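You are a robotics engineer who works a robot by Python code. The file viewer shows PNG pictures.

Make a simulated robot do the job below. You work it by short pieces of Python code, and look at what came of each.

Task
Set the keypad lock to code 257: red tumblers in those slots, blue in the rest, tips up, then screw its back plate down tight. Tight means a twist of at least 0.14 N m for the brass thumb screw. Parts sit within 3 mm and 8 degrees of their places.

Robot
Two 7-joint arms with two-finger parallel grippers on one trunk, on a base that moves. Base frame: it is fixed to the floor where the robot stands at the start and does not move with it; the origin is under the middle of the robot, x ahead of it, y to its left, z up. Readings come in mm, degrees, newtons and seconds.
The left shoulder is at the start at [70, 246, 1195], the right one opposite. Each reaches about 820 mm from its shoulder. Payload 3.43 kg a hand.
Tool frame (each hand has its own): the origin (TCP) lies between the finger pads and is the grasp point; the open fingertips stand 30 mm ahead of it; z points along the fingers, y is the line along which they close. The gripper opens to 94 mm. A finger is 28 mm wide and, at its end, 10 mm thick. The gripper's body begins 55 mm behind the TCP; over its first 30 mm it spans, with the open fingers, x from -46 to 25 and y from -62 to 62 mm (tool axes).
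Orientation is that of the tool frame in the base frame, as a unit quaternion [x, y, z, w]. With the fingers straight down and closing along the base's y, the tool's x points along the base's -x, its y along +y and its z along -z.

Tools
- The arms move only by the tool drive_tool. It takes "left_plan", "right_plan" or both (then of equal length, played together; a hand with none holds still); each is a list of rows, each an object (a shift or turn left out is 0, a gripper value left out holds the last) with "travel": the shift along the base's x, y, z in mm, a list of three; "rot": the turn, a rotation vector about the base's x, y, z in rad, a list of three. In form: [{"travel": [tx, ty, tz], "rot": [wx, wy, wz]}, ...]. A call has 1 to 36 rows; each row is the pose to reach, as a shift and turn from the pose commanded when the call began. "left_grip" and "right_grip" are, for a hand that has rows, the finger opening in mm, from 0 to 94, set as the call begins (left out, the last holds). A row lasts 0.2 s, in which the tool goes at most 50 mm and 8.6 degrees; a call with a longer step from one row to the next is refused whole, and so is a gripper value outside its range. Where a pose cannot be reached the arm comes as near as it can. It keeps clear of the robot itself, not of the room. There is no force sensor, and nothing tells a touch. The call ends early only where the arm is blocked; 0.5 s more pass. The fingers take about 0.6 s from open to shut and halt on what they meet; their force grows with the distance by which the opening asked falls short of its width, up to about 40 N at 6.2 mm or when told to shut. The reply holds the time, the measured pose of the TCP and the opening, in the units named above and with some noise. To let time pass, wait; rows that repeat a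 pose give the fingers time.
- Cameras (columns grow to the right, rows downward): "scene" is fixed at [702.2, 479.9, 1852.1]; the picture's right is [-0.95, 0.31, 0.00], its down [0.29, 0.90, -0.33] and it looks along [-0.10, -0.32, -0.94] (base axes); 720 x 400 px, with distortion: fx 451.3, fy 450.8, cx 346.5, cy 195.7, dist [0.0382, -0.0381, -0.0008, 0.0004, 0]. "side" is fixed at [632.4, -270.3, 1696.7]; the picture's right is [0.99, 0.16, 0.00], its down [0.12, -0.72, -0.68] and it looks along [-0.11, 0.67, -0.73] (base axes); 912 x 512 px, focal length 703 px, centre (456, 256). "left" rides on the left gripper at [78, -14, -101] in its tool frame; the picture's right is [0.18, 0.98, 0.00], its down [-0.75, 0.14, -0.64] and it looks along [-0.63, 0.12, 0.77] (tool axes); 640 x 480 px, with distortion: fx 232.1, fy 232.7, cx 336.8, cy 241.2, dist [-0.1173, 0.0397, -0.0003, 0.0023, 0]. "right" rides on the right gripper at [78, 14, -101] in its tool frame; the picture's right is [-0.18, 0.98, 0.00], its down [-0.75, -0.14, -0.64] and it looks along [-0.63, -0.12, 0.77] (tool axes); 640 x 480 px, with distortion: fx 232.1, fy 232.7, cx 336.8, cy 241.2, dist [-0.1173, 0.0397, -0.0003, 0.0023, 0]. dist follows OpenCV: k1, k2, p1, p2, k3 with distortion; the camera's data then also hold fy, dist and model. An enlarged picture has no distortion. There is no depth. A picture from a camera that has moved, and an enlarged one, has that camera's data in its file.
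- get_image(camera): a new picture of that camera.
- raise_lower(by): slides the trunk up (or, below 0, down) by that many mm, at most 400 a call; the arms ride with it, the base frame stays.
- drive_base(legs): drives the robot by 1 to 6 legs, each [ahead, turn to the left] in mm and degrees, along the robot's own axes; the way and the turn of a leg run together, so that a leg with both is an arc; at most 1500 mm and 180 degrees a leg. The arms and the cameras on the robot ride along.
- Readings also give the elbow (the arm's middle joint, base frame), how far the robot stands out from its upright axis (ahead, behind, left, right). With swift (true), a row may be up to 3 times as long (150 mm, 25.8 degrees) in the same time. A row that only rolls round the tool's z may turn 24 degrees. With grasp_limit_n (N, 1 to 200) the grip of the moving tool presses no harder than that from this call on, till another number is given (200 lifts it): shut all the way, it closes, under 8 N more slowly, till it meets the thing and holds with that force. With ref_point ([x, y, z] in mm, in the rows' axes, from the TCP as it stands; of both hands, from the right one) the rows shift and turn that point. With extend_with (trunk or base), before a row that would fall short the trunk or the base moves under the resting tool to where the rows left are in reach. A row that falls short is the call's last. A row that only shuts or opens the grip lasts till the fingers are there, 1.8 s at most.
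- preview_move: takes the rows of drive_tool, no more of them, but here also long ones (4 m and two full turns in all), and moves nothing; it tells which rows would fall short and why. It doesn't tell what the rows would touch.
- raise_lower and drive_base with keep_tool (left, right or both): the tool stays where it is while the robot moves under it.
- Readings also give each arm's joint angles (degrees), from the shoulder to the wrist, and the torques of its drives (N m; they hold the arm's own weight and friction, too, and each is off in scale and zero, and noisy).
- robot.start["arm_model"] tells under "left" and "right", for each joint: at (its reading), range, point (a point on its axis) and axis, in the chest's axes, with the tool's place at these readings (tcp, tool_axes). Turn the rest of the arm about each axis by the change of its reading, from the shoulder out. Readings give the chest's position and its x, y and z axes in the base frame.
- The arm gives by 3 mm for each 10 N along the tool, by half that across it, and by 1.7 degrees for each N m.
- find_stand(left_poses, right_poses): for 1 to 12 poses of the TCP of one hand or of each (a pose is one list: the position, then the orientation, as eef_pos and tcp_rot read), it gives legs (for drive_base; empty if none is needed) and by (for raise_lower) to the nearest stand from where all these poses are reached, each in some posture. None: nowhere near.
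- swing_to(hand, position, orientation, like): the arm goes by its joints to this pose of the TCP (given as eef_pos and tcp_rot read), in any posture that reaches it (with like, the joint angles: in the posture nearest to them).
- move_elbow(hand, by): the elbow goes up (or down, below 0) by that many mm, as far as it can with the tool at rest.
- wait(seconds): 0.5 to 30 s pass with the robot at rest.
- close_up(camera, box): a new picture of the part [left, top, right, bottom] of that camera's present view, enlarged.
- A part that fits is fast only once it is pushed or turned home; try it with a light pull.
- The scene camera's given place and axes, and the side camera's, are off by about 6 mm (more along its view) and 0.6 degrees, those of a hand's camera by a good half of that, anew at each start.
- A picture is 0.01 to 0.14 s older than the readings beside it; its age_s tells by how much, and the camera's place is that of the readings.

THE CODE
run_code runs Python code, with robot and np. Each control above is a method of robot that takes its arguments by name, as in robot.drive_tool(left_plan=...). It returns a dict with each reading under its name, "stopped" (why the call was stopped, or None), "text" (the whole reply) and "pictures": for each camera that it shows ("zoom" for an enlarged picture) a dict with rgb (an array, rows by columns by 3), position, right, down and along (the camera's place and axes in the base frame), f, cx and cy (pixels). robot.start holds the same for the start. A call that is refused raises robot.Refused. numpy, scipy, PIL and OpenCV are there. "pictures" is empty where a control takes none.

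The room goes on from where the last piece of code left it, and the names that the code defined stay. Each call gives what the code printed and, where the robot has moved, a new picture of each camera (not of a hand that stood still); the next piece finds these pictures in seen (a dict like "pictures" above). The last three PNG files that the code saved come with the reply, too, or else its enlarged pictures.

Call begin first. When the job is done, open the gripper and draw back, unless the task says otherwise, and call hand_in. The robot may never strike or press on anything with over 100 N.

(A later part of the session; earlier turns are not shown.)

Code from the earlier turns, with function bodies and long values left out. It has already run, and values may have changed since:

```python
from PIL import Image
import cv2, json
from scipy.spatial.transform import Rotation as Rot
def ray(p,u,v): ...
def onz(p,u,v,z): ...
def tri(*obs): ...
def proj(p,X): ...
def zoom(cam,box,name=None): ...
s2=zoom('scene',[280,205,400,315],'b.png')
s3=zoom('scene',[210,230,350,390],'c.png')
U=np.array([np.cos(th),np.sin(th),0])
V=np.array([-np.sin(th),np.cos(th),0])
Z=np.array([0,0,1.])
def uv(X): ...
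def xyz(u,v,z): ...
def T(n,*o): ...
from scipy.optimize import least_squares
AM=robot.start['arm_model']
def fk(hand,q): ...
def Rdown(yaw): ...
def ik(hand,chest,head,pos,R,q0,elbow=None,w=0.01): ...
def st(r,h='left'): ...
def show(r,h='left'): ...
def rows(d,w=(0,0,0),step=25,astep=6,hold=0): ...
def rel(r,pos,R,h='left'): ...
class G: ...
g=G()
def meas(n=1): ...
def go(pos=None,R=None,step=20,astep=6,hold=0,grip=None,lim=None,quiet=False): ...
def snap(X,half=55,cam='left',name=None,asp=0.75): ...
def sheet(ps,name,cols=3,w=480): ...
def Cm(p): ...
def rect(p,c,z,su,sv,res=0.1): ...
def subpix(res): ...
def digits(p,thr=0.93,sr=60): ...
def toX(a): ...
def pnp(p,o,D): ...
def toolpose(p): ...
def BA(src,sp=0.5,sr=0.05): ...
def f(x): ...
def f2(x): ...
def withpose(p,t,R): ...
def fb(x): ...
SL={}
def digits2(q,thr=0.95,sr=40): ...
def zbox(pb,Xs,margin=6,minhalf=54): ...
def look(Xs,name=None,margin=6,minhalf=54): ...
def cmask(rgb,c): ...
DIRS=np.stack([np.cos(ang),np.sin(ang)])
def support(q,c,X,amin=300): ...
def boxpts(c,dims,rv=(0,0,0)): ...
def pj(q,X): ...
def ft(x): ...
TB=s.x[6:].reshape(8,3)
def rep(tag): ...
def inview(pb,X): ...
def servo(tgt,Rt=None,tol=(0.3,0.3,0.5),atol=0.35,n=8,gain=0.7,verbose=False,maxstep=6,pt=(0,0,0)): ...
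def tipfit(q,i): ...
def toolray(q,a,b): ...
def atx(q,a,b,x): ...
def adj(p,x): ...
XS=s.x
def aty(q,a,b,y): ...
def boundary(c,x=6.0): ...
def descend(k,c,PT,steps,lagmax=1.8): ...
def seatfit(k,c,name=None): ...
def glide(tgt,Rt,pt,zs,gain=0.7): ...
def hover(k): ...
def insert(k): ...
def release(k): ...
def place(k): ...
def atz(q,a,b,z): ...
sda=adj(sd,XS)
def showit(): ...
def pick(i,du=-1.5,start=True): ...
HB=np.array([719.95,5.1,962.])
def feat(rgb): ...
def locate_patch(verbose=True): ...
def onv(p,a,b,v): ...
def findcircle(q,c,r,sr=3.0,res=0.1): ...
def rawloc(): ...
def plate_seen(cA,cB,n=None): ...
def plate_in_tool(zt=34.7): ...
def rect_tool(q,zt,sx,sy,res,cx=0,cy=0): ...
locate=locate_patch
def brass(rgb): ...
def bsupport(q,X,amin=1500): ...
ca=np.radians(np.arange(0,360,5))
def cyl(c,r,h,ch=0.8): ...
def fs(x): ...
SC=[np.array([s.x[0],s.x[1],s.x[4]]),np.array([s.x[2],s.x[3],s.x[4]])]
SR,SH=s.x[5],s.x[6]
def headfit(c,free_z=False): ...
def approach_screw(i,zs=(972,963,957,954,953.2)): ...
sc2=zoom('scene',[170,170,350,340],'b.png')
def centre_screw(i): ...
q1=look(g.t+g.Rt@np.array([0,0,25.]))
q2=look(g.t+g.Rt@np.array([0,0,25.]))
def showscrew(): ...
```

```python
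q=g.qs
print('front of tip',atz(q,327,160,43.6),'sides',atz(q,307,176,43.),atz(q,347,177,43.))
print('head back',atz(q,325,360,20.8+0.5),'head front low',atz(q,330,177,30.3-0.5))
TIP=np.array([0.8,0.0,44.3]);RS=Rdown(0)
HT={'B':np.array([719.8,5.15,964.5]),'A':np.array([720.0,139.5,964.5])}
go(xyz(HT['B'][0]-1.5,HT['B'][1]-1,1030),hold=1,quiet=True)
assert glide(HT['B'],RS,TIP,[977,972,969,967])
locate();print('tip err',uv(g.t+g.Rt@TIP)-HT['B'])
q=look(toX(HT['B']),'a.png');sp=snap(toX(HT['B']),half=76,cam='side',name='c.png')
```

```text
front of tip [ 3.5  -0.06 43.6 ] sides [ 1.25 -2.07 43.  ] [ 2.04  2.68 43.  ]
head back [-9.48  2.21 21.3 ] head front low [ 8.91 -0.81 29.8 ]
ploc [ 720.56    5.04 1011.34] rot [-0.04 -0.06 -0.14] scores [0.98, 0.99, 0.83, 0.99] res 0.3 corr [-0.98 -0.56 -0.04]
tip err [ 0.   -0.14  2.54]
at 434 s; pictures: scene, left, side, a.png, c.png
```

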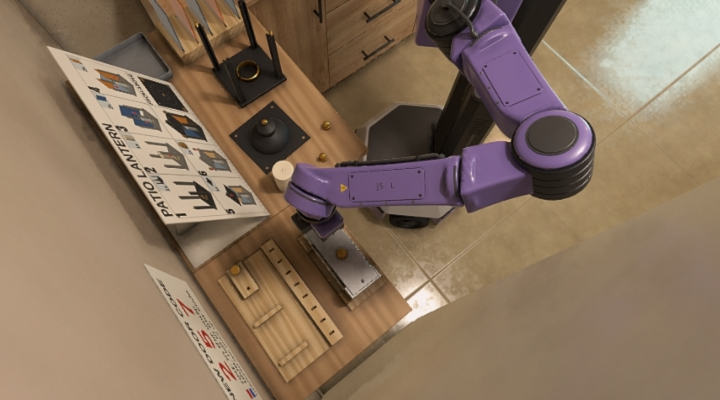

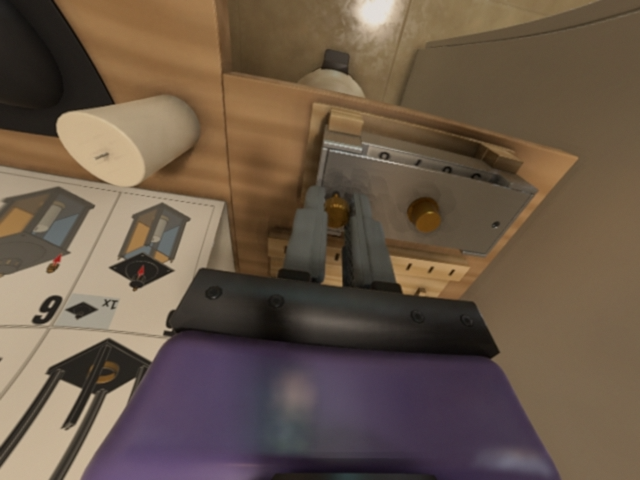

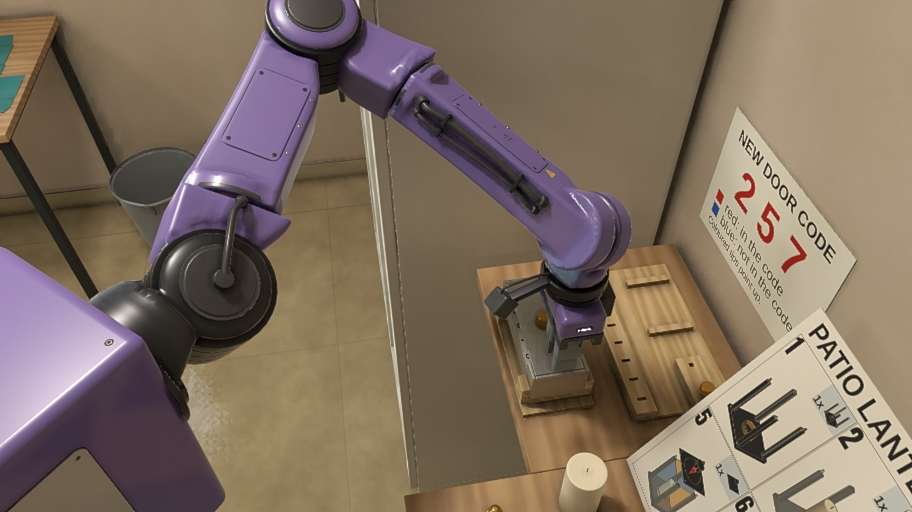

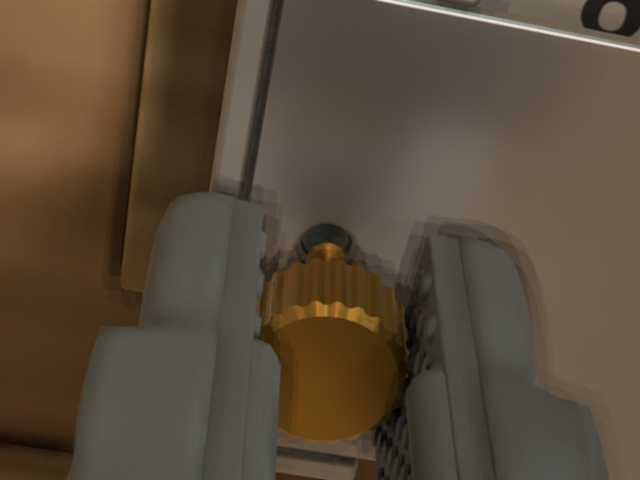

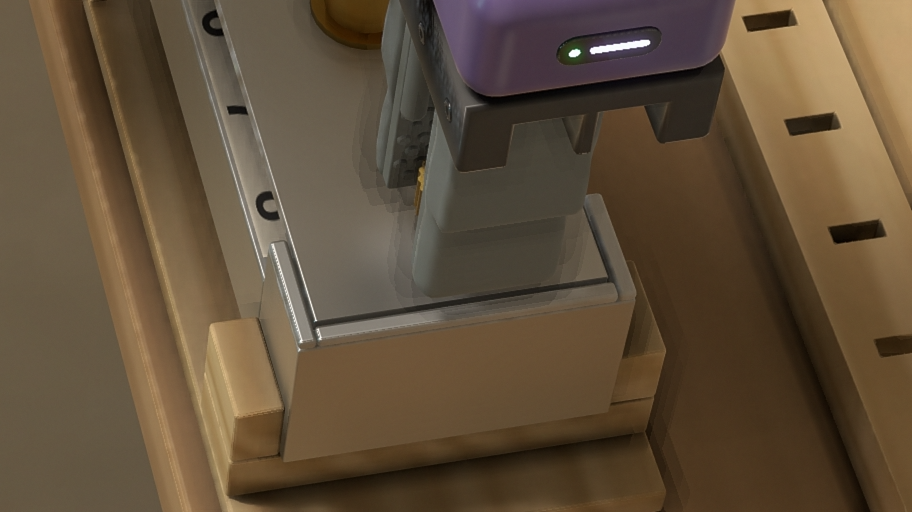

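```python
print('camera housing',onv(sda,484,300,-10))
def tipdown(h,TIP,n=12,lagmax=1.6):
    locate(False);lag0=(g.t-g.p)[2]
    for j in range(n):
        e=uv(g.t+g.Rt@TIP)-h;d=np.clip(-0.5*e,-.4,.4);d[2]=-1.0
        go(g.p+toX(d),quiet=True,hold=1);locate(False)
        e=uv(g.t+g.Rt@TIP)-h;lag=(g.t-g.p)[2]-lag0;print(e,'lag',round(lag,2),g.r['left_grip_width'],g.ok)
        if lag>lagmax or not g.ok: break
    return lag
tipdown(HB+[0,0,2.5],TIP)
q=look(g.t+g.Rt@np.array([0,0,30.]),'a.png')
```

```text
camera housing [ 617.41  -10.   1132.54]
[0.07 0.05 2.75] lag 1.21 16.7 True
[0.29 0.11 1.36] lag 0.82 16.7 True
[-1.    0.08  1.15] lag 1.61 16.7 True
at 435 s; pictures: scene, side, a.png
```

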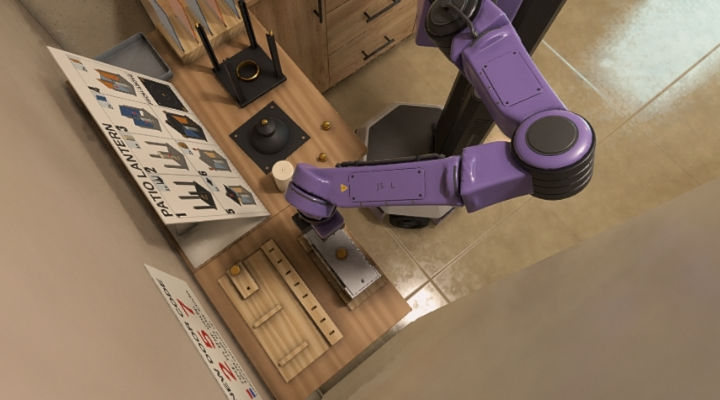

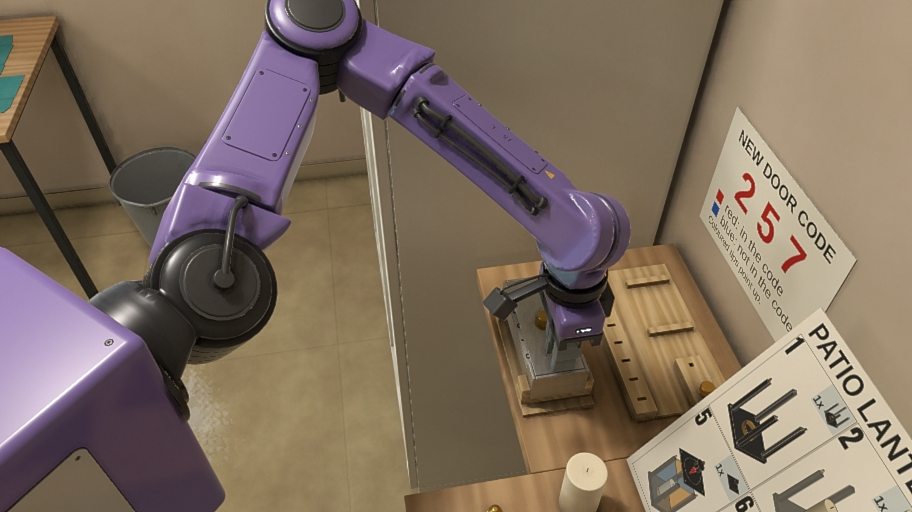

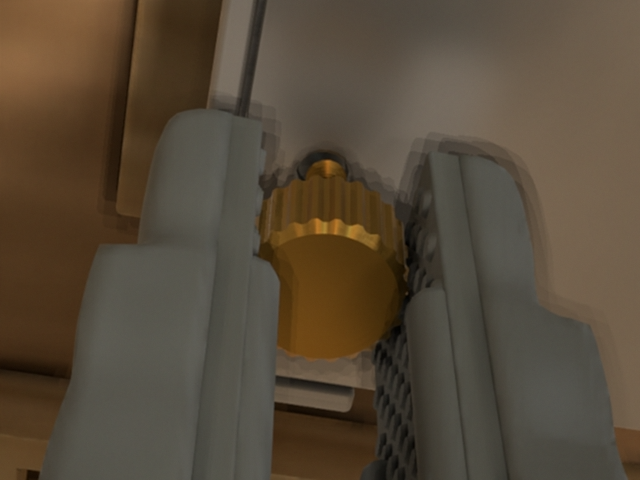

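```python
def tipdown(h,TIP,n=12):
    locate(False);zs=[g.t[2]]
    for j in range(n):
        e=uv(g.t+g.Rt@TIP)-h;d=np.clip(-0.5*e,-.4,.4);d[2]=-1.0
        go(g.p+toX(d),quiet=True,hold=1);locate(False);zs.append(g.t[2])
        e=uv(g.t+g.Rt@TIP)-h;print(e,'t-cmd',uv(g.t-g.p),g.r['left_grip_width'],g.ok)
        if not g.ok or (len(zs)>2 and zs[-3]-zs[-1]<0.35 and e[2]<0.5): break
tipdown(HB+[0,0,2.5],TIP)
q=look(g.t+g.Rt@np.array([0,0,30.]),'a.png');print(g.r['text'])
```

```text
[-0.59  0.09  0.12] t-cmd [1.11 1.48 0.55] 16.7 True
[ 0.44 -0.31 -1.48] t-cmd [ 1.76  1.07 -0.04] 16.7 True
[ 0.52 -0.29 -2.54] t-cmd [ 2.09  0.95 -0.1 ] 16.7 True
[ 0.4  -0.17 -2.8 ] t-cmd [2.25 0.92 0.64] 16.7 True
[ 0.2  -0.64 -3.81] t-cmd [2.17 0.38 0.62] 16.7 True
[-0.22 -0.2  -5.38] t-cmd [1.92 0.44 0.05] 16.7 True
[-0.09 -0.05 -6.79] t-cmd [ 1.98  0.49 -0.35] 16.7 True
[-0.09 -0.06 -6.82] t-cmd [1.93 0.45 0.61] 16.7 True
[-0.08 -0.06 -6.83] t-cmd [1.87 0.42 1.6 ] 16.7 True
clock: 440.2
left_eef_pos: [677.1, 244.9, 1003.3]
left_tcp_rot: [-0.169, 0.986, 0.001, 0.002]
left_grip_width: 16.7
left_joint angles: [51.2, 120.7, 106.0, 120.3, -60.7, -76.6, 65.2]
left_joint torques: [1.71, 5.51, 4.82, -1.68, 0.15, 0.08, -0.17]
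left_elbow: [387.9, 343.6, 1329.8]
right_eef_pos: [339.7, -385.3, 1248.0]
right_tcp_rot: [0.205, 0.979, 0.0, 0.0]
right_grip_width: 94.1
right_joint angles: [135.4, 65.5, 94.5, 142.9, 94.5, 125.6, -141.1]
right_joint torques: [5.52, -2.05, 5.57, -4.66, 0.07, -0.07, 0.09]
right_elbow: [159.7, -654.7, 1356.3]
left joints allow a turn about the tool's z of: [250.0, -150.0]
trunk travel left (down, up): [-824.0, 16.0]
robot x, y, heading: [205.5, -130.7, -23.7]
stands out: [338.0, 272.0, 593.0, 561.0]
chest position: [201.2, -131.4, 1247.1]
chest axes: [[0.9154, -0.4025, 0.0001], [0.4025, 0.9154, 0.0002], [-0.0002, -0.0001, 1.0]]
at 440 s; pictures: scene, left, side, a.png
```

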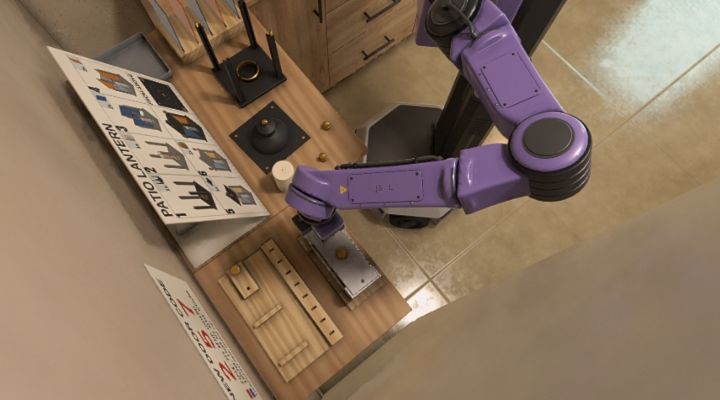

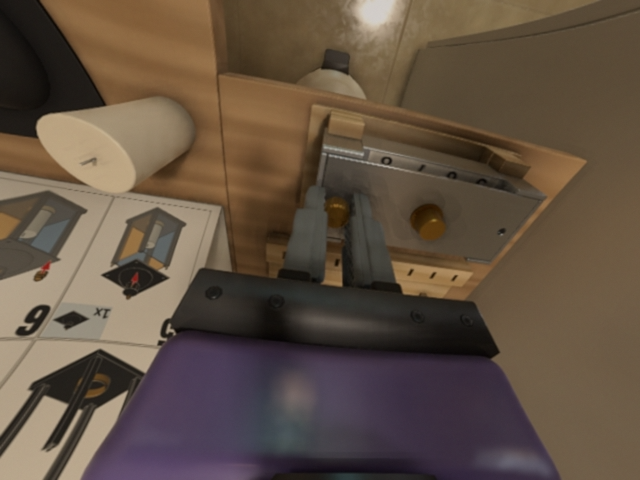

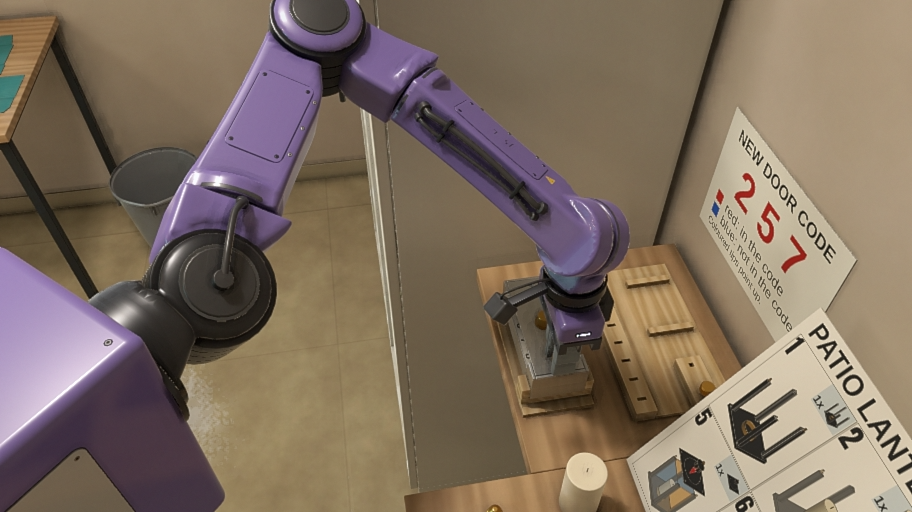

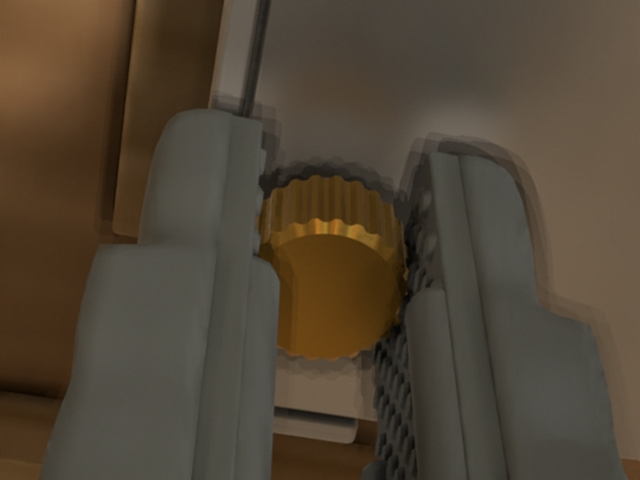

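```python
g.yaw=0.0
def turn(dy,dz=0.0,piv=(0,0,0),astep=8,grip=None,lim=None,hold=0):
    n=int(np.ceil(abs(dy)/astep));pv=g.R@np.array(piv,float);rr=[]
    for i in range(1,n+1):
        w=np.radians(dy*i/n)*Z;Rr=Rot.from_rotvec(w).as_matrix()
        d=pv-Rr@pv+Z*dz*i/n;rr.append({'travel':list(map(float,d)),'rot':list(map(float,w))})
    rr+=[rr[-1]]*hold;kw={}
    if grip is not None: kw['left_grip']=float(grip)
    if lim is not None: kw['grasp_limit_n']=float(lim)
    r=robot.drive_tool(left_plan=rr,**kw);g.p=g.p+d;g.R=Rr@g.R;g.r=r;g.yaw+=dy
    if r['stopped'] or 'out of reach' in r['text']: print('!!!',r['text']);raise RuntimeError('stopped')
    return r
def tstat(tag=''):
    t,R=rawloc();e=uv(Rot.from_matrix(R@Rdown(g.yaw).T).as_rotvec(degrees=True));r=g.r
    print(tag,'yaw',round(g.yaw),'t',uv(t),'t-cmd',uv(t-g.p),'rot',e,'grip',r['left_grip_width'],'q',r['left_joint angles'],'T7',r['left_joint torques'][6],'elb',uv(r['left_elbow']).round())
PIV=(0.6,0,0)
for j in range(5):
    turn(-40,-0.1,PIV);tstat()
look(g.t+g.Rt@np.array([0,0,30.]),'a.png')
```

```text
yaw -40 t [ 720.09    4.43 1002.74] t-cmd [1.52 0.21 2.47] rot [-0.11 -0.18 -0.02] grip 16.7 q [57.5, 120.0, 101.9, 120.3, -61.5, -79.9, 26.8] T7 -0.17 elb [ 476.  201. 1316.]
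 yaw -80 t [ 719.85    4.13 1002.2 ] t-cmd [1.63 0.12 2.03] rot [-0.19 -0.09 -0.18] grip 16.7 q [63.6, 119.6, 98.0, 120.5, -62.5, -83.1, -11.8] T7 -0.19 elb [ 474.  203. 1307.]
 yaw -120 t [ 718.28    4.17 1002.35] t-cmd [0.47 0.09 2.28] rot [-0.16 -0.03 -0.31] grip 16.7 q [69.2, 119.2, 94.3, 120.5, -63.1, -86.4, -50.5] T7 -0.17 elb [ 471.  208. 1291.]
 yaw -160 t [ 717.18    5.58 1001.29] t-cmd [-0.37  1.18  1.32] rot [0.02 0.07 0.07] grip 16.6 q [73.0, 119.0, 91.7, 120.3, -63.3, -88.7, -89.4] T7 -0.15 elb [ 470.  207. 1280.]
 yaw -200 t [ 718.1     6.36 1001.72] t-cmd [0.55 1.55 1.85] rot [ 0.13  0.3  -0.13] grip 16.6 q [78.3, 118.8, 88.2, 120.1, -63.6, -92.0, -128.3] T7 -0.16 elb [ 467.  211. 1270.]
at 448 s; pictures: scene, left, side, a.png
```

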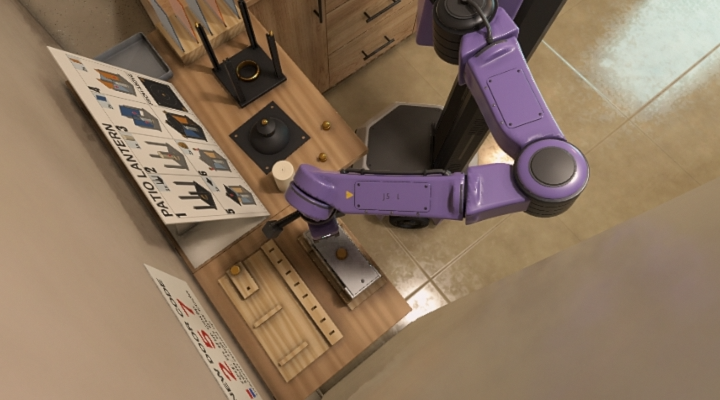

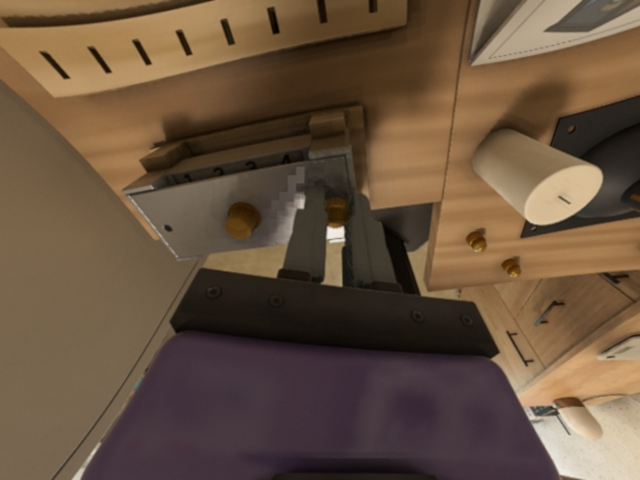

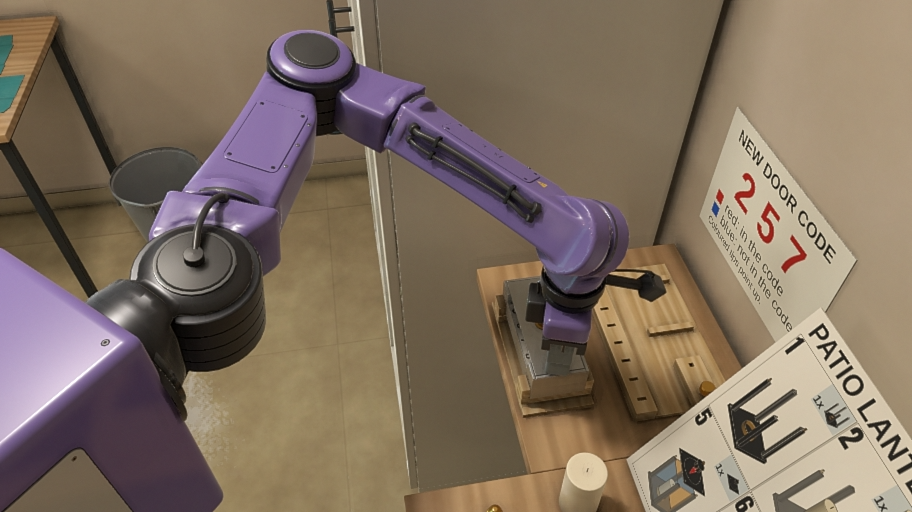

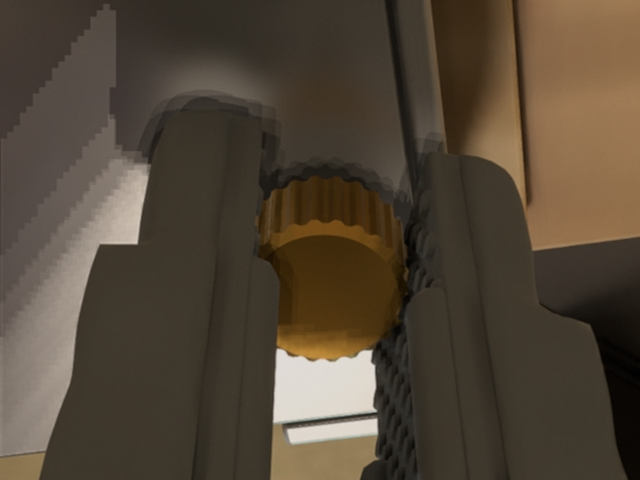

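```python
def headz(h):
    """at yaw 0: height of the screw head's top over the plate, and its fit with u free"""
    locate(False);best=None
    q=look(toX(h+[0,0,12]));s_=bsupport(q,toX(h+[0,0,12]))
    s=least_squares(lambda x:(pj(q,cyl([h[0],x[0],x[1]],SR+0.1,SH))@DIRS).max(0)-s_,[h[1],980],loss='soft_l1');g.q=q
    print('HEAD top z',round(s.x[1],2),'v',round(s.x[0],2),'res',np.abs(s.fun).mean().round(1),'tool',uv(g.t),'t-cmd',uv(g.t-g.p),g.ok);return s.x[1]
go(g.p+[0,0,1.5],quiet=True,hold=1)
go(grip=30,hold=3,quiet=True)
turn(100,0,PIV);turn(100,0,PIV,hold=1);tstat()
hz=headz(HB+[0,0,2.5]);Image.fromarray(g.q['rgb']).save('a.png')
```

```text
yaw 0 t [ 719.74    6.02 1002.06] t-cmd [1.02 1.42 0.69] rot [ 0.15 -0.2  -0.13] grip 29.8 q [53.1, 120.4, 104.3, 120.4, -61.7, -77.1, 65.8] T7 -0.09 elb [ 479.  198. 1330.]
HEAD top z 982.17 v 5.16 res 5.3 tool [ 719.94    5.87 1001.33] t-cmd [ 1.23  1.27 -0.04] True
at 456 s; pictures: scene, left, side, a.png
```

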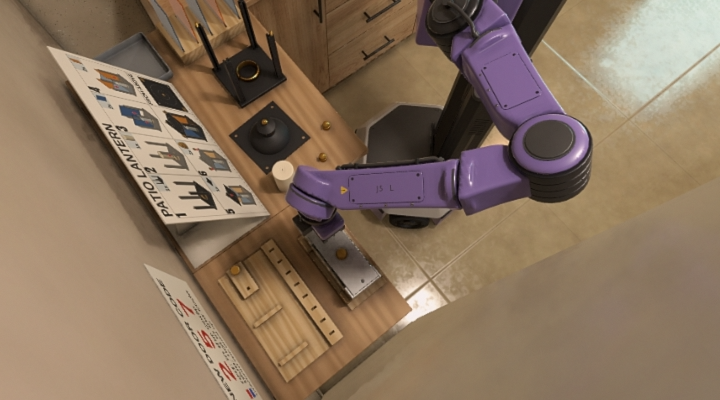

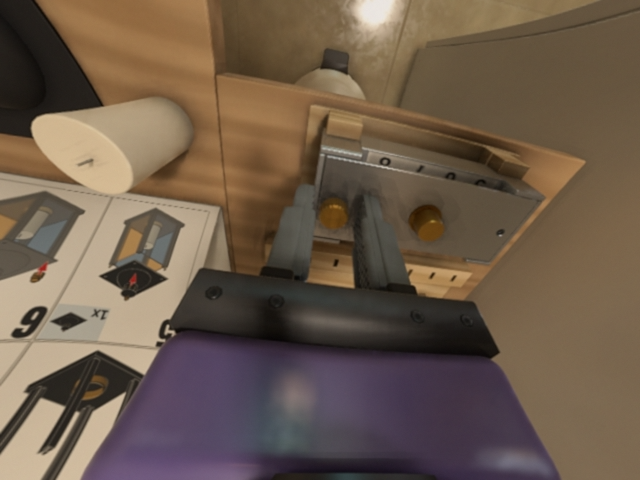

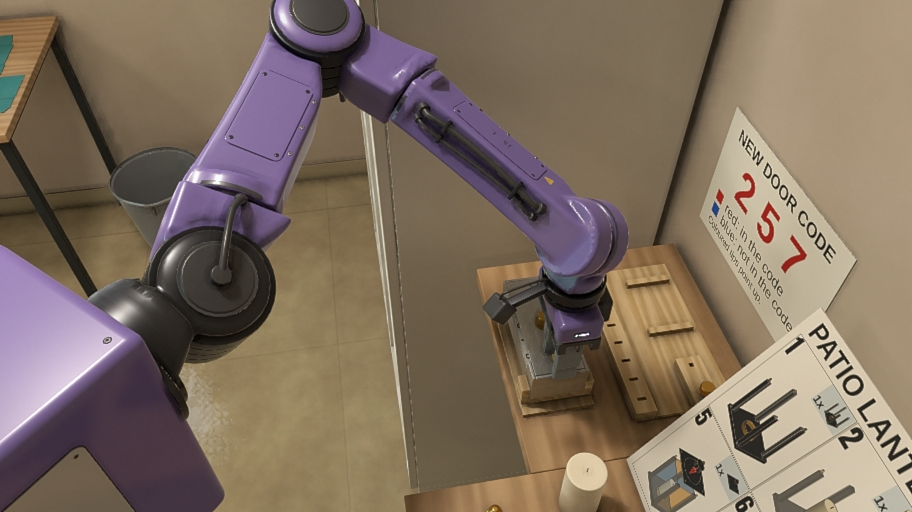

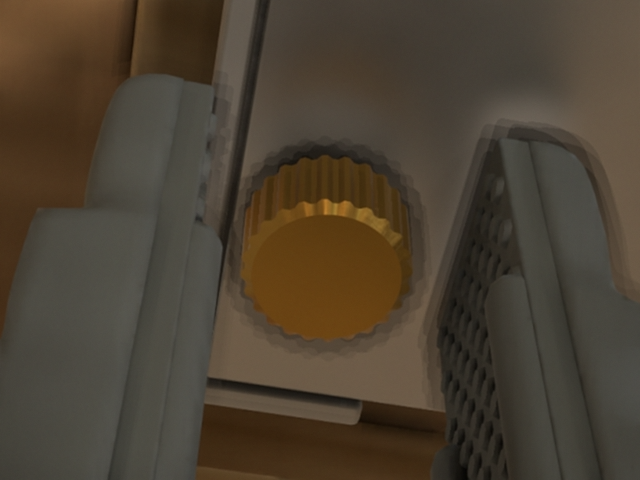

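```python
brass_wood=brass
def brass_plate(rgb):
    a=cv2.GaussianBlur(rgb,(0,0),0.8).astype(float)+1
    return (a[...,2]/a[...,0]<0.40)&(a[...,0]>25)
def bsupport_near(q,c):
    m=brass_plate(q['rgb']).astype(np.uint8)
    roi=np.zeros_like(m);cv2.fillConvexPoly(roi,cv2.convexHull(pj(q,cyl(np.array(c)+[0,0,2],SR+2.5,SH+4)).astype(np.int32)),1)
    m=cv2.morphologyEx(m*roi,cv2.MORPH_OPEN,np.ones((4,4)));n_,lab,stt,cen=cv2.connectedComponentsWithStats(m)
    i=1+np.argmax(stt[1:,4]);ys,xs=np.nonzero(lab==i);return (np.c_[xs,ys]@DIRS).max(0)+0.5
def headz(h):
    locate(False);c=np.array([h[0],h[1],g.hz])
    q=look(toX(c-[0,0,4]));s_=bsupport_near(q,c)
    s=least_squares(lambda x:(pj(q,cyl([h[0],x[0],x[1]],SR+0.1,SH))@DIRS).max(0)-s_,[h[1],g.hz],loss='soft_l1');g.q=q
    print('HEAD top z',round(s.x[1],2),'v',round(s.x[0],2),'res',np.abs(s.fun).mean().round(1),'tool',uv(g.t),'t-cmd',uv(g.t-g.p),g.ok);g.hz=s.x[1];return s.x[1]
def headxy(h):
    rawloc();c=np.array([h[0],h[1],g.hz]);q=look(toX(c-[0,0,4]));s_=bsupport_near(q,c)
    s=least_squares(lambda x:(pj(q,cyl([x[0],x[1],g.hz],SR+0.1,SH))@DIRS).max(0)-s_,c[:2],loss='soft_l1');g.q=q
    return np.r_[s.x,g.hz+20.3]-uv(g.t),np.abs(s.fun).mean()
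def regrip(h,y0=100,lim=15):
    turn(y0-g.yaw,hold=1)
    for j in range(6):
        e,res=headxy(h);print('  centre e',e,round(res,1))
        if res>3: break
        if np.abs(e[:2]).max()<0.55 and abs(e[2])<1.0: break
        go(g.p+toX(np.clip(e,-2,2)*[0.7,0.7,0.5]),hold=1,quiet=True)
    go(grip=0,lim=lim,hold=5,quiet=True);tstat('shut')
g.hz=982.0;headz(HB)
regrip(HB)
go(g.p+[0,0,-1.0],quiet=True)
for j in range(5):
    turn(-62,-0.14);tstat()
look(g.t+g.Rt@np.array([0,0,30.]),'a.png')
```

```text
HEAD top z 982.46 v 5.15 res 0.9 tool [ 719.94    5.87 1001.33] t-cmd [ 1.23  1.27 -0.04] True
  centre e [-0.24 -0.51  0.57] 0.9
shut yaw 100 t [ 719.6     6.82 1001.7 ] t-cmd [0.88 2.22 0.33] rot [ 0.02  0.15 -0.13] grip 17.2 q [36.9, 123.6, 114.3, 120.4, -57.7, -67.9, 160.5] T7 -0.13 elb [ 489.  178. 1363.]
 yaw 38 t [ 720.91    5.9  1001.59] t-cmd [2.2  1.3  1.37] rot [ 0.22 -0.07  0.  ] grip 17.2 q [47.5, 121.0, 108.2, 120.1, -60.3, -74.6, 102.5] T7 -0.18 elb [ 482.  191. 1341.]
 yaw -24 t [ 720.24    3.91 1001.04] t-cmd [ 1.53 -0.69  0.95] rot [-0.06 -0.26 -0.13] grip 17.2 q [57.4, 119.8, 101.8, 120.3, -62.1, -79.7, 42.7] T7 -0.16 elb [ 479.  200. 1319.]
 yaw -86 t [ 719.53    3.78 1001.68] t-cmd [ 0.82 -0.82  1.73] rot [-0.11 -0.01 -0.11] grip 17.2 q [64.5, 119.2, 97.2, 120.3, -62.7, -83.7, -17.5] T7 -0.16 elb [ 471.  206. 1300.]
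 yaw -148 t [ 718.24    4.75 1000.47] t-cmd [-0.48  0.15  0.67] rot [-0.15  0.11 -0.49] grip 17.2 q [73.1, 118.9, 91.4, 120.3, -63.4, -88.5, -78.0] T7 -0.08 elb [ 471.  209. 1281.]
 yaw -210 t [ 718.16    6.03 1000.74] t-cmd [-0.56  1.43  1.07] rot [-0.01  0.22 -0.38] grip 17.2 q [79.7, 118.9, 87.0, 120.1, -64.0, -92.3, -138.4] T7 -0.17 elb [ 465.  209. 1266.]
at 474 s; pictures: scene, left, side, a.png
```

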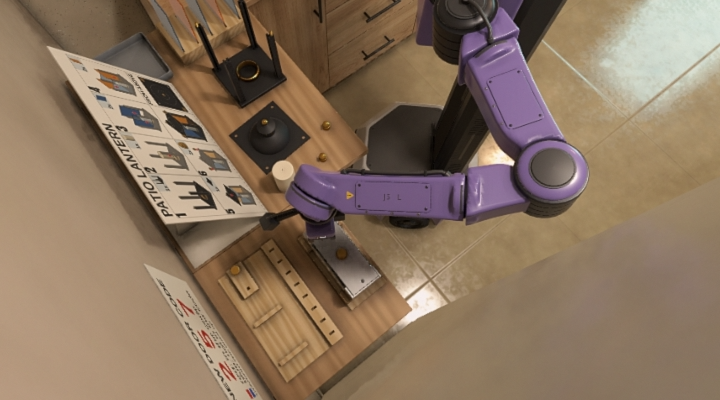

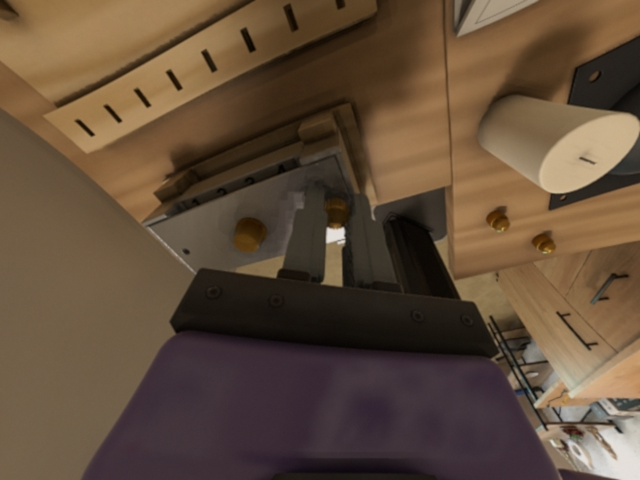

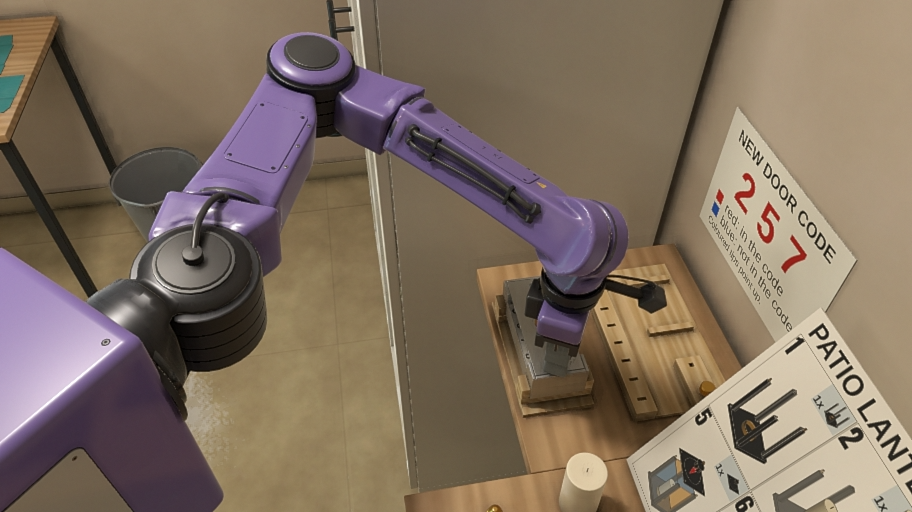

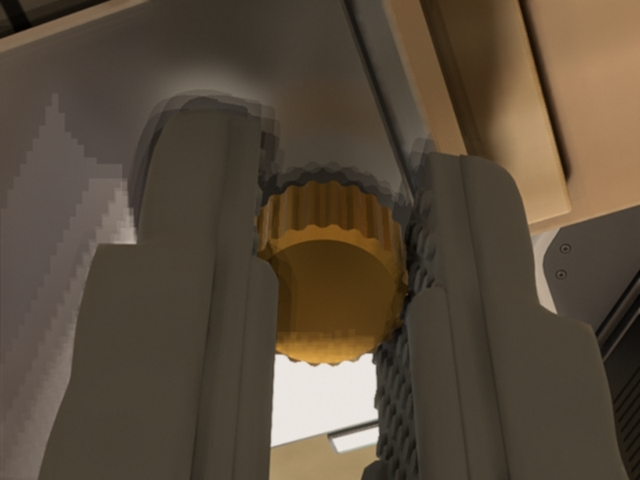

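```python
def back(h):
    go(g.p+[0,0,0.8],quiet=True)
    go(grip=30,hold=3,quiet=True)
    while g.yaw<-1e-6: turn(min(105,-g.yaw),hold=1 if -g.yaw<=105 else 0)
    return headz(h)
def stroke(h,lim=15,n=5,dy=-62,tmax=0.09,pitch=0.8):
    regrip(h,lim=lim);go(g.p+[0,0,-0.8],quiet=True);Ts=[]
    for j in range(n):
        turn(dy,pitch*dy/360);Ts.append(g.r['left_joint torques'][6])
        if Ts[-1]<-0.16-tmax: break
    print('T7',Ts);tstat();return Ts
back(HB);stroke(HB);back(HB);Image.fromarray(g.q['rgb']).save('a.png')
```

```text
HEAD top z 982.0 v 5.1 res 1.0 tool [ 720.18    6.52 1000.43] t-cmd [ 1.47  1.92 -0.04] True
  centre e [-2.38  0.41  0.86] 1.2
  centre e [-0.21  0.2   0.7 ] 0.9
shut yaw 100 t [ 719.22    6.67 1001.31] t-cmd [1.91 1.79 0.41] rot [-0.1   0.29 -0.09] grip 16.9 q [37.4, 123.1, 113.7, 120.1, -57.9, -68.0, 160.7] T7 -0.13 elb [ 488.  179. 1365.]
T7 [-0.18, -0.17, -0.12, -0.19, -0.1]
 yaw -210 t [ 718.99    5.83 1000.64] t-cmd [1.68 0.94 1.23] rot [-0.25 -0.01 -0.26] grip 16.6 q [82.1, 119.2, 84.8, 120.2, -64.9, -92.5, -138.5] T7 -0.1 elb [ 466.  214. 1266.]
HEAD top z 981.05 v 5.23 res 1.0 tool [ 719.29    5.27 1000.63] t-cmd [1.98 0.39 0.42] True
at 511 s; pictures: scene, left, side, a.png
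```

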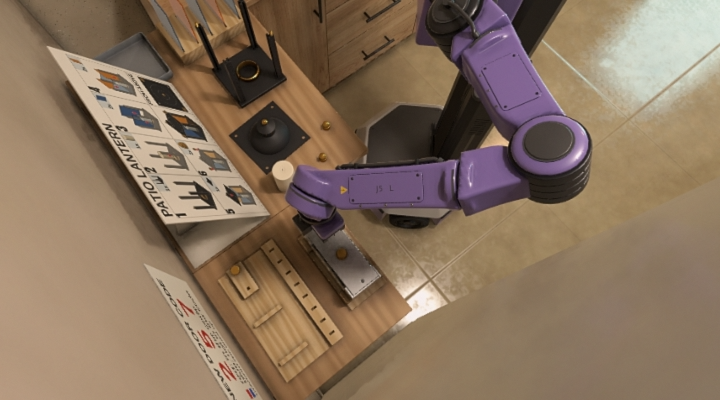

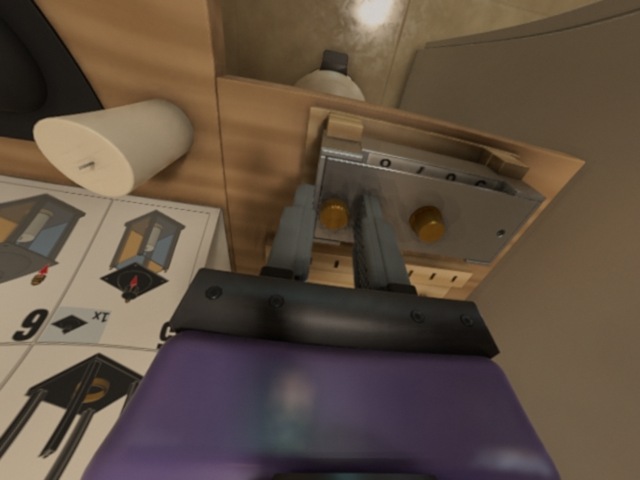

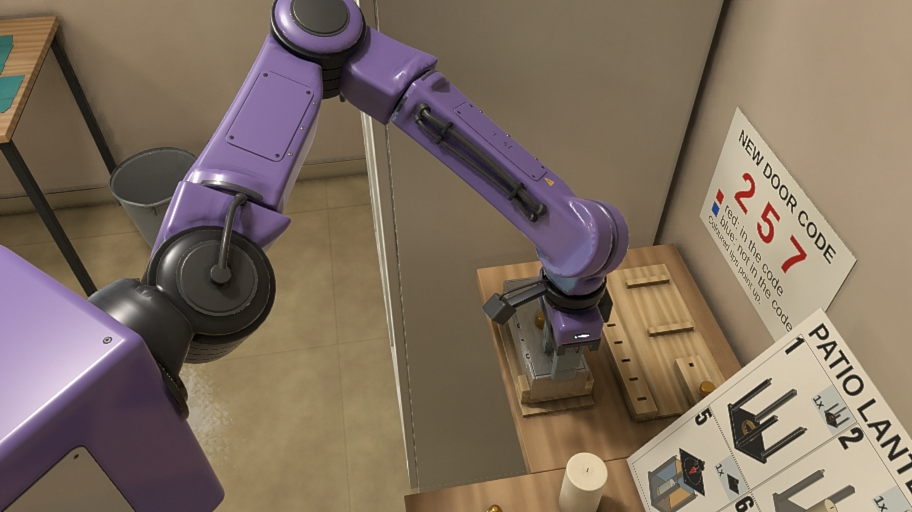

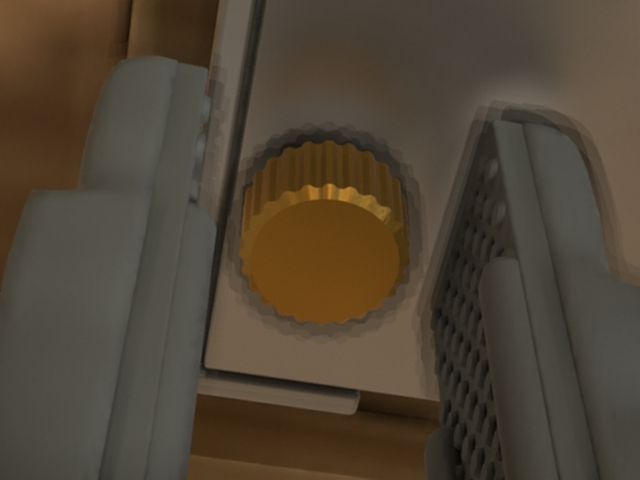

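```python
hzB=g.hz
go(g.p+[0,0,30],step=8,quiet=True,grip=32)
go(xyz(830,0,1020),quiet=True);go(xyz(906,-10,1000),hold=1,quiet=True);tstat()
go(xyz(906,-30,985),step=6,hold=1,quiet=True);tstat()
sc2=zoom('scene',[150,160,300,300],'b.png');sd2=zoom('side',[660,180,880,400],'c.png')
```

```text
yaw 0 t [ 907.79   -9.8  1002.46] t-cmd [1.79 0.2  2.46] rot [ 0.18  0.02 -0.12] grip 31.5 q [57.2, 84.8, 116.5, 69.4, -59.7, -100.2, 57.8] T7 -0.1 elb [ 598.  113. 1232.]
 yaw 0 t [907.56 -28.86 986.14] t-cmd [1.56 1.14 1.14] rot [ 0.18 -0.1  -0.25] grip 31.5 q [57.1, 82.7, 115.4, 69.6, -61.4, -98.3, 59.0] T7 -0.09 elb [ 604.  108. 1228.]
at 517 s; pictures: scene, left, side, b.png, c.png
```

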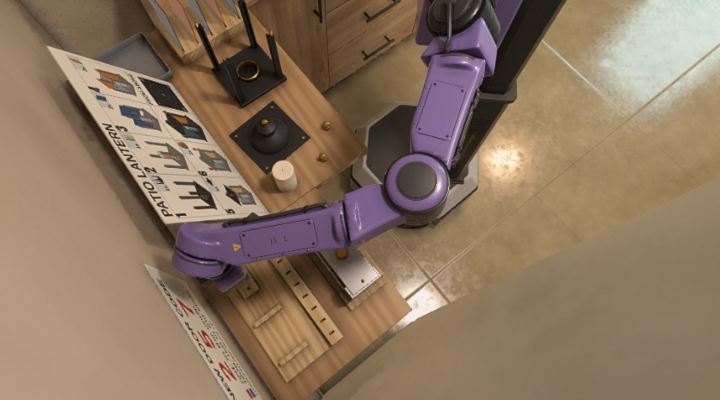

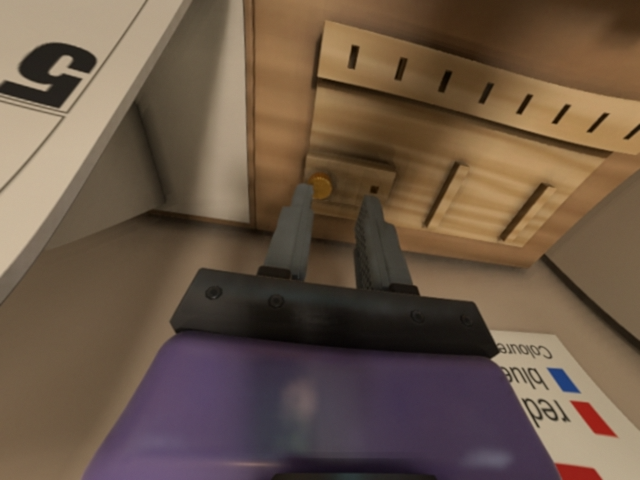

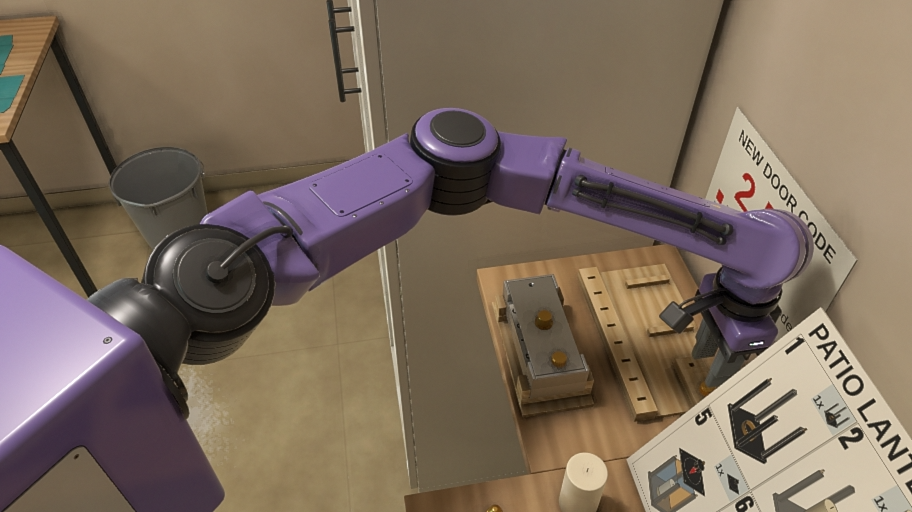

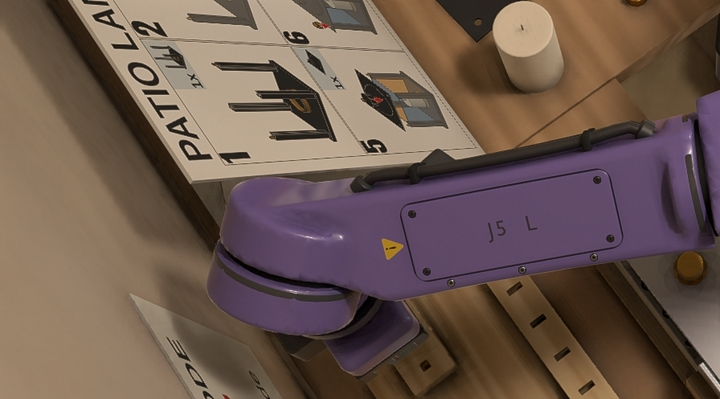

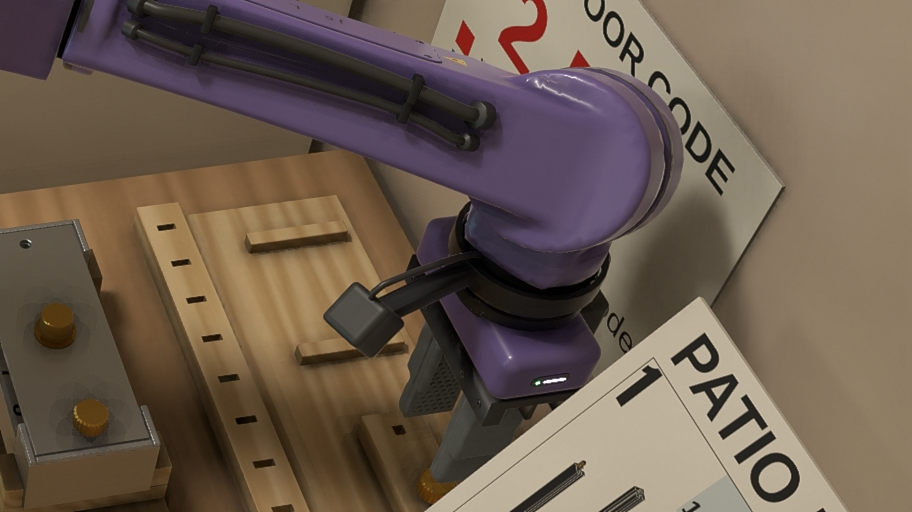

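```python
# calibrate the scene camera in the lock's frame
so2=[(s2,SL[k],px) for k,px in {1:(390,250),2:(362,214),3:(335,179),4:(309,144),5:(423,225),6:(395,189),7:(368,154),8:(341,120)}.items()]
so2+=[(s3,TB[i],px) for i,px in enumerate([(489,258),(466,226),(444,195),(422,165),(400,135),(379,106),(358,77),(337,49)])]
so2+=[(sc2,np.array([935,-104.4,1163]),(192,183))]*3
s=least_squares(lambda x:np.r_[np.concatenate([pj(adj(p,x),toX(X)[None])[0]-px for p,X,px in so2]),x[:3]/10,x[3:]/1],np.zeros(6));XC=s.x;print(XC,np.abs(s.fun).max())
def axes(q):
    m=AM['left'];R=np.eye(3);out=[]
    for i in range(7):
        a=np.array(m['axis'][i]);a=a/np.linalg.norm(a);out.append(R@a);R=R@Rot.from_rotvec(a*np.radians(q[i]-m['at'][i])).as_matrix()
    return np.array(out)@np.array(g.r['chest axes'])
ax=axes(g.r['left_joint angles']);print('a5',uv(ax[4]),'a6',uv(ax[5]))
W=g.t+np.array([0,0,190.]);a6=ax[5]*np.sign(-ax[5]@V)
e1=np.cross(a6,Z);e1/=np.linalg.norm(e1);e2=np.cross(a6,e1)
def ring(d,r): return W+a6*d+r*(np.cos(ca)[:,None]*e1+np.sin(ca)[:,None]*e2)
for p,x,name in ((sc2,XC,'b.png'),(sd2,XS,'c.png')):
    im=p['rgb'].copy();pa=adj(p,x)
    for (d,r),col in (((0,42),(0,255,0)),((20,40),(255,255,0)),((35,35),(255,0,0))):
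        for p_ in pj(pa,ring(d,r)): cv2.circle(im,tuple(np.round(p_).astype(int)),1,col,-1)
        print(d,r,'min v',uv(ring(d,r))[:,1].min()-uv(W)[1])
    Image.fromarray(im).save(name)
```

```text
[12.84  9.42  5.52  0.26  0.53 -0.72] 1.7255105609839347
a5 [-0.86  0.48  0.14] a6 [-0.75 -0.44  0.5 ]
0 42 min v -37.64191416820016
20 40 min v -44.709309386719696
35 35 min v -46.87302961992597
0 42 min v -37.64191416820016
20 40 min v -44.709309386719696
35 35 min v -46.87302961992597
at 517 s; pictures: b.png, c.png
```

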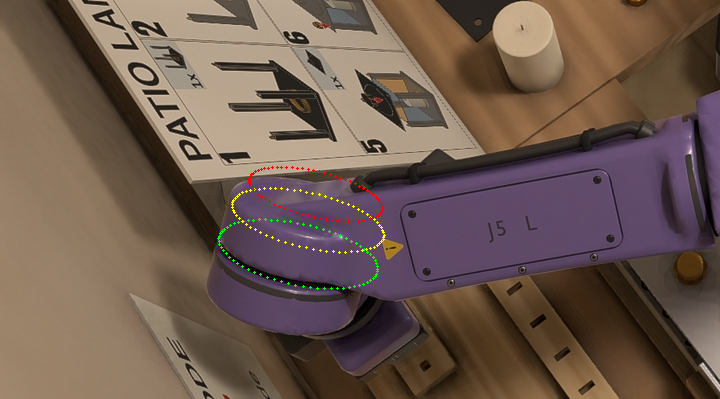

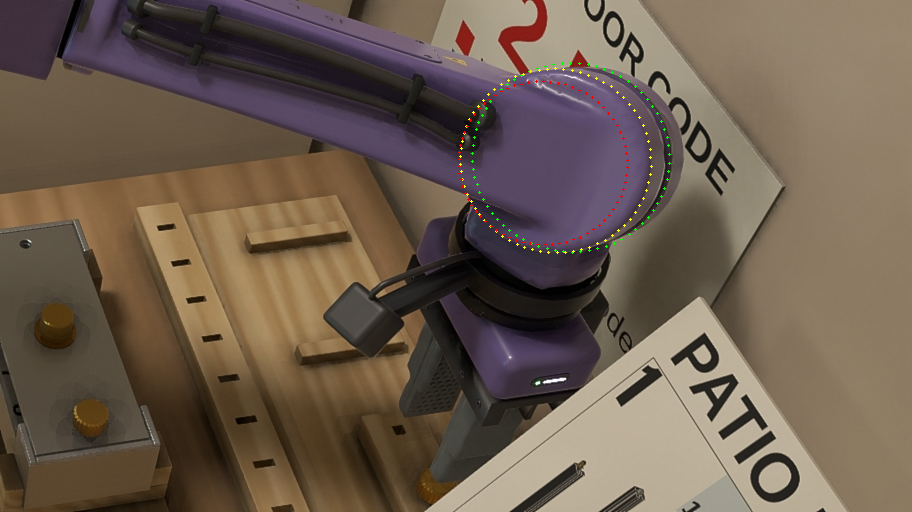

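```python
go(xyz(906,-41,982),step=5,hold=1,quiet=True)
approach_screw(1);print(centre_screw(1))
go(grip=0,lim=20,hold=6);rawloc();q1=look(g.t+g.Rt@np.array([0,0,25.]))
go(g.p+[0,0,20],step=3,quiet=True);go(g.p+toX([0,25,40]),step=10);rawloc();q2=look(g.t+g.Rt@np.array([0,0,25.]))
sheet([q1,q2],'a.png',cols=2,w=640)
```

```text
head [908.1  -40.06 932.77] 0.7 e [-1.55 -0.2  -9.82]
head [909.21 -39.62 932.77] 1.1 e [  0.38   0.35 -10.3 ]
head [907.35 -39.38 932.77] 1.3 e [-0.56  0.2  -6.94]
head [908.68 -40.09 932.77] 1.7 e [ 0.5  -0.44 -3.26]
head [906.81 -38.37 932.77] 1.1 e [-0.98 -1.09  2.11]
head in tool [-0.68  0.35 21.37] 1.2946614553753877 free z (array([907.18, -40.27, 934.15]), np.float64(0.863128104321517))
left t 522.3 uvz [907.58 -40.69 953.8 ] rot [-0.25 -0.07 -0.05] grip 31.5 q [53.1, 80.1, 116.5, 68.1, -63.5, -93.6, 58.0] elb [ 609.   97. 1213.] stop None
  e [ 0.73  0.22 -0.97]
  e [ 0.72  0.25 -0.67]
  e [-0.07  0.73 -0.6 ]
  e [ 0.2   0.53 -0.42]
  e [-0.29  0.11  0.81]
True
left t 526.5 uvz [908.17 -39.31 953.8 ] rot [-0.23  0.04 -0.05] grip 16.8 q [53.3, 79.9, 116.3, 67.7, -63.6, -93.7, 57.9] elb [ 606.  100. 1209.] stop None
left t 529.8 uvz [ 908.27  -13.25 1013.7 ] rot [-0.23  0.04 -0.05] grip 16.8 q [58.9, 84.9, 116.9, 69.8, -58.9, -102.8, 59.5] elb [ 603.  116. 1231.] stop None
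at 530 s; pictures: scene, left, side, a.png
```

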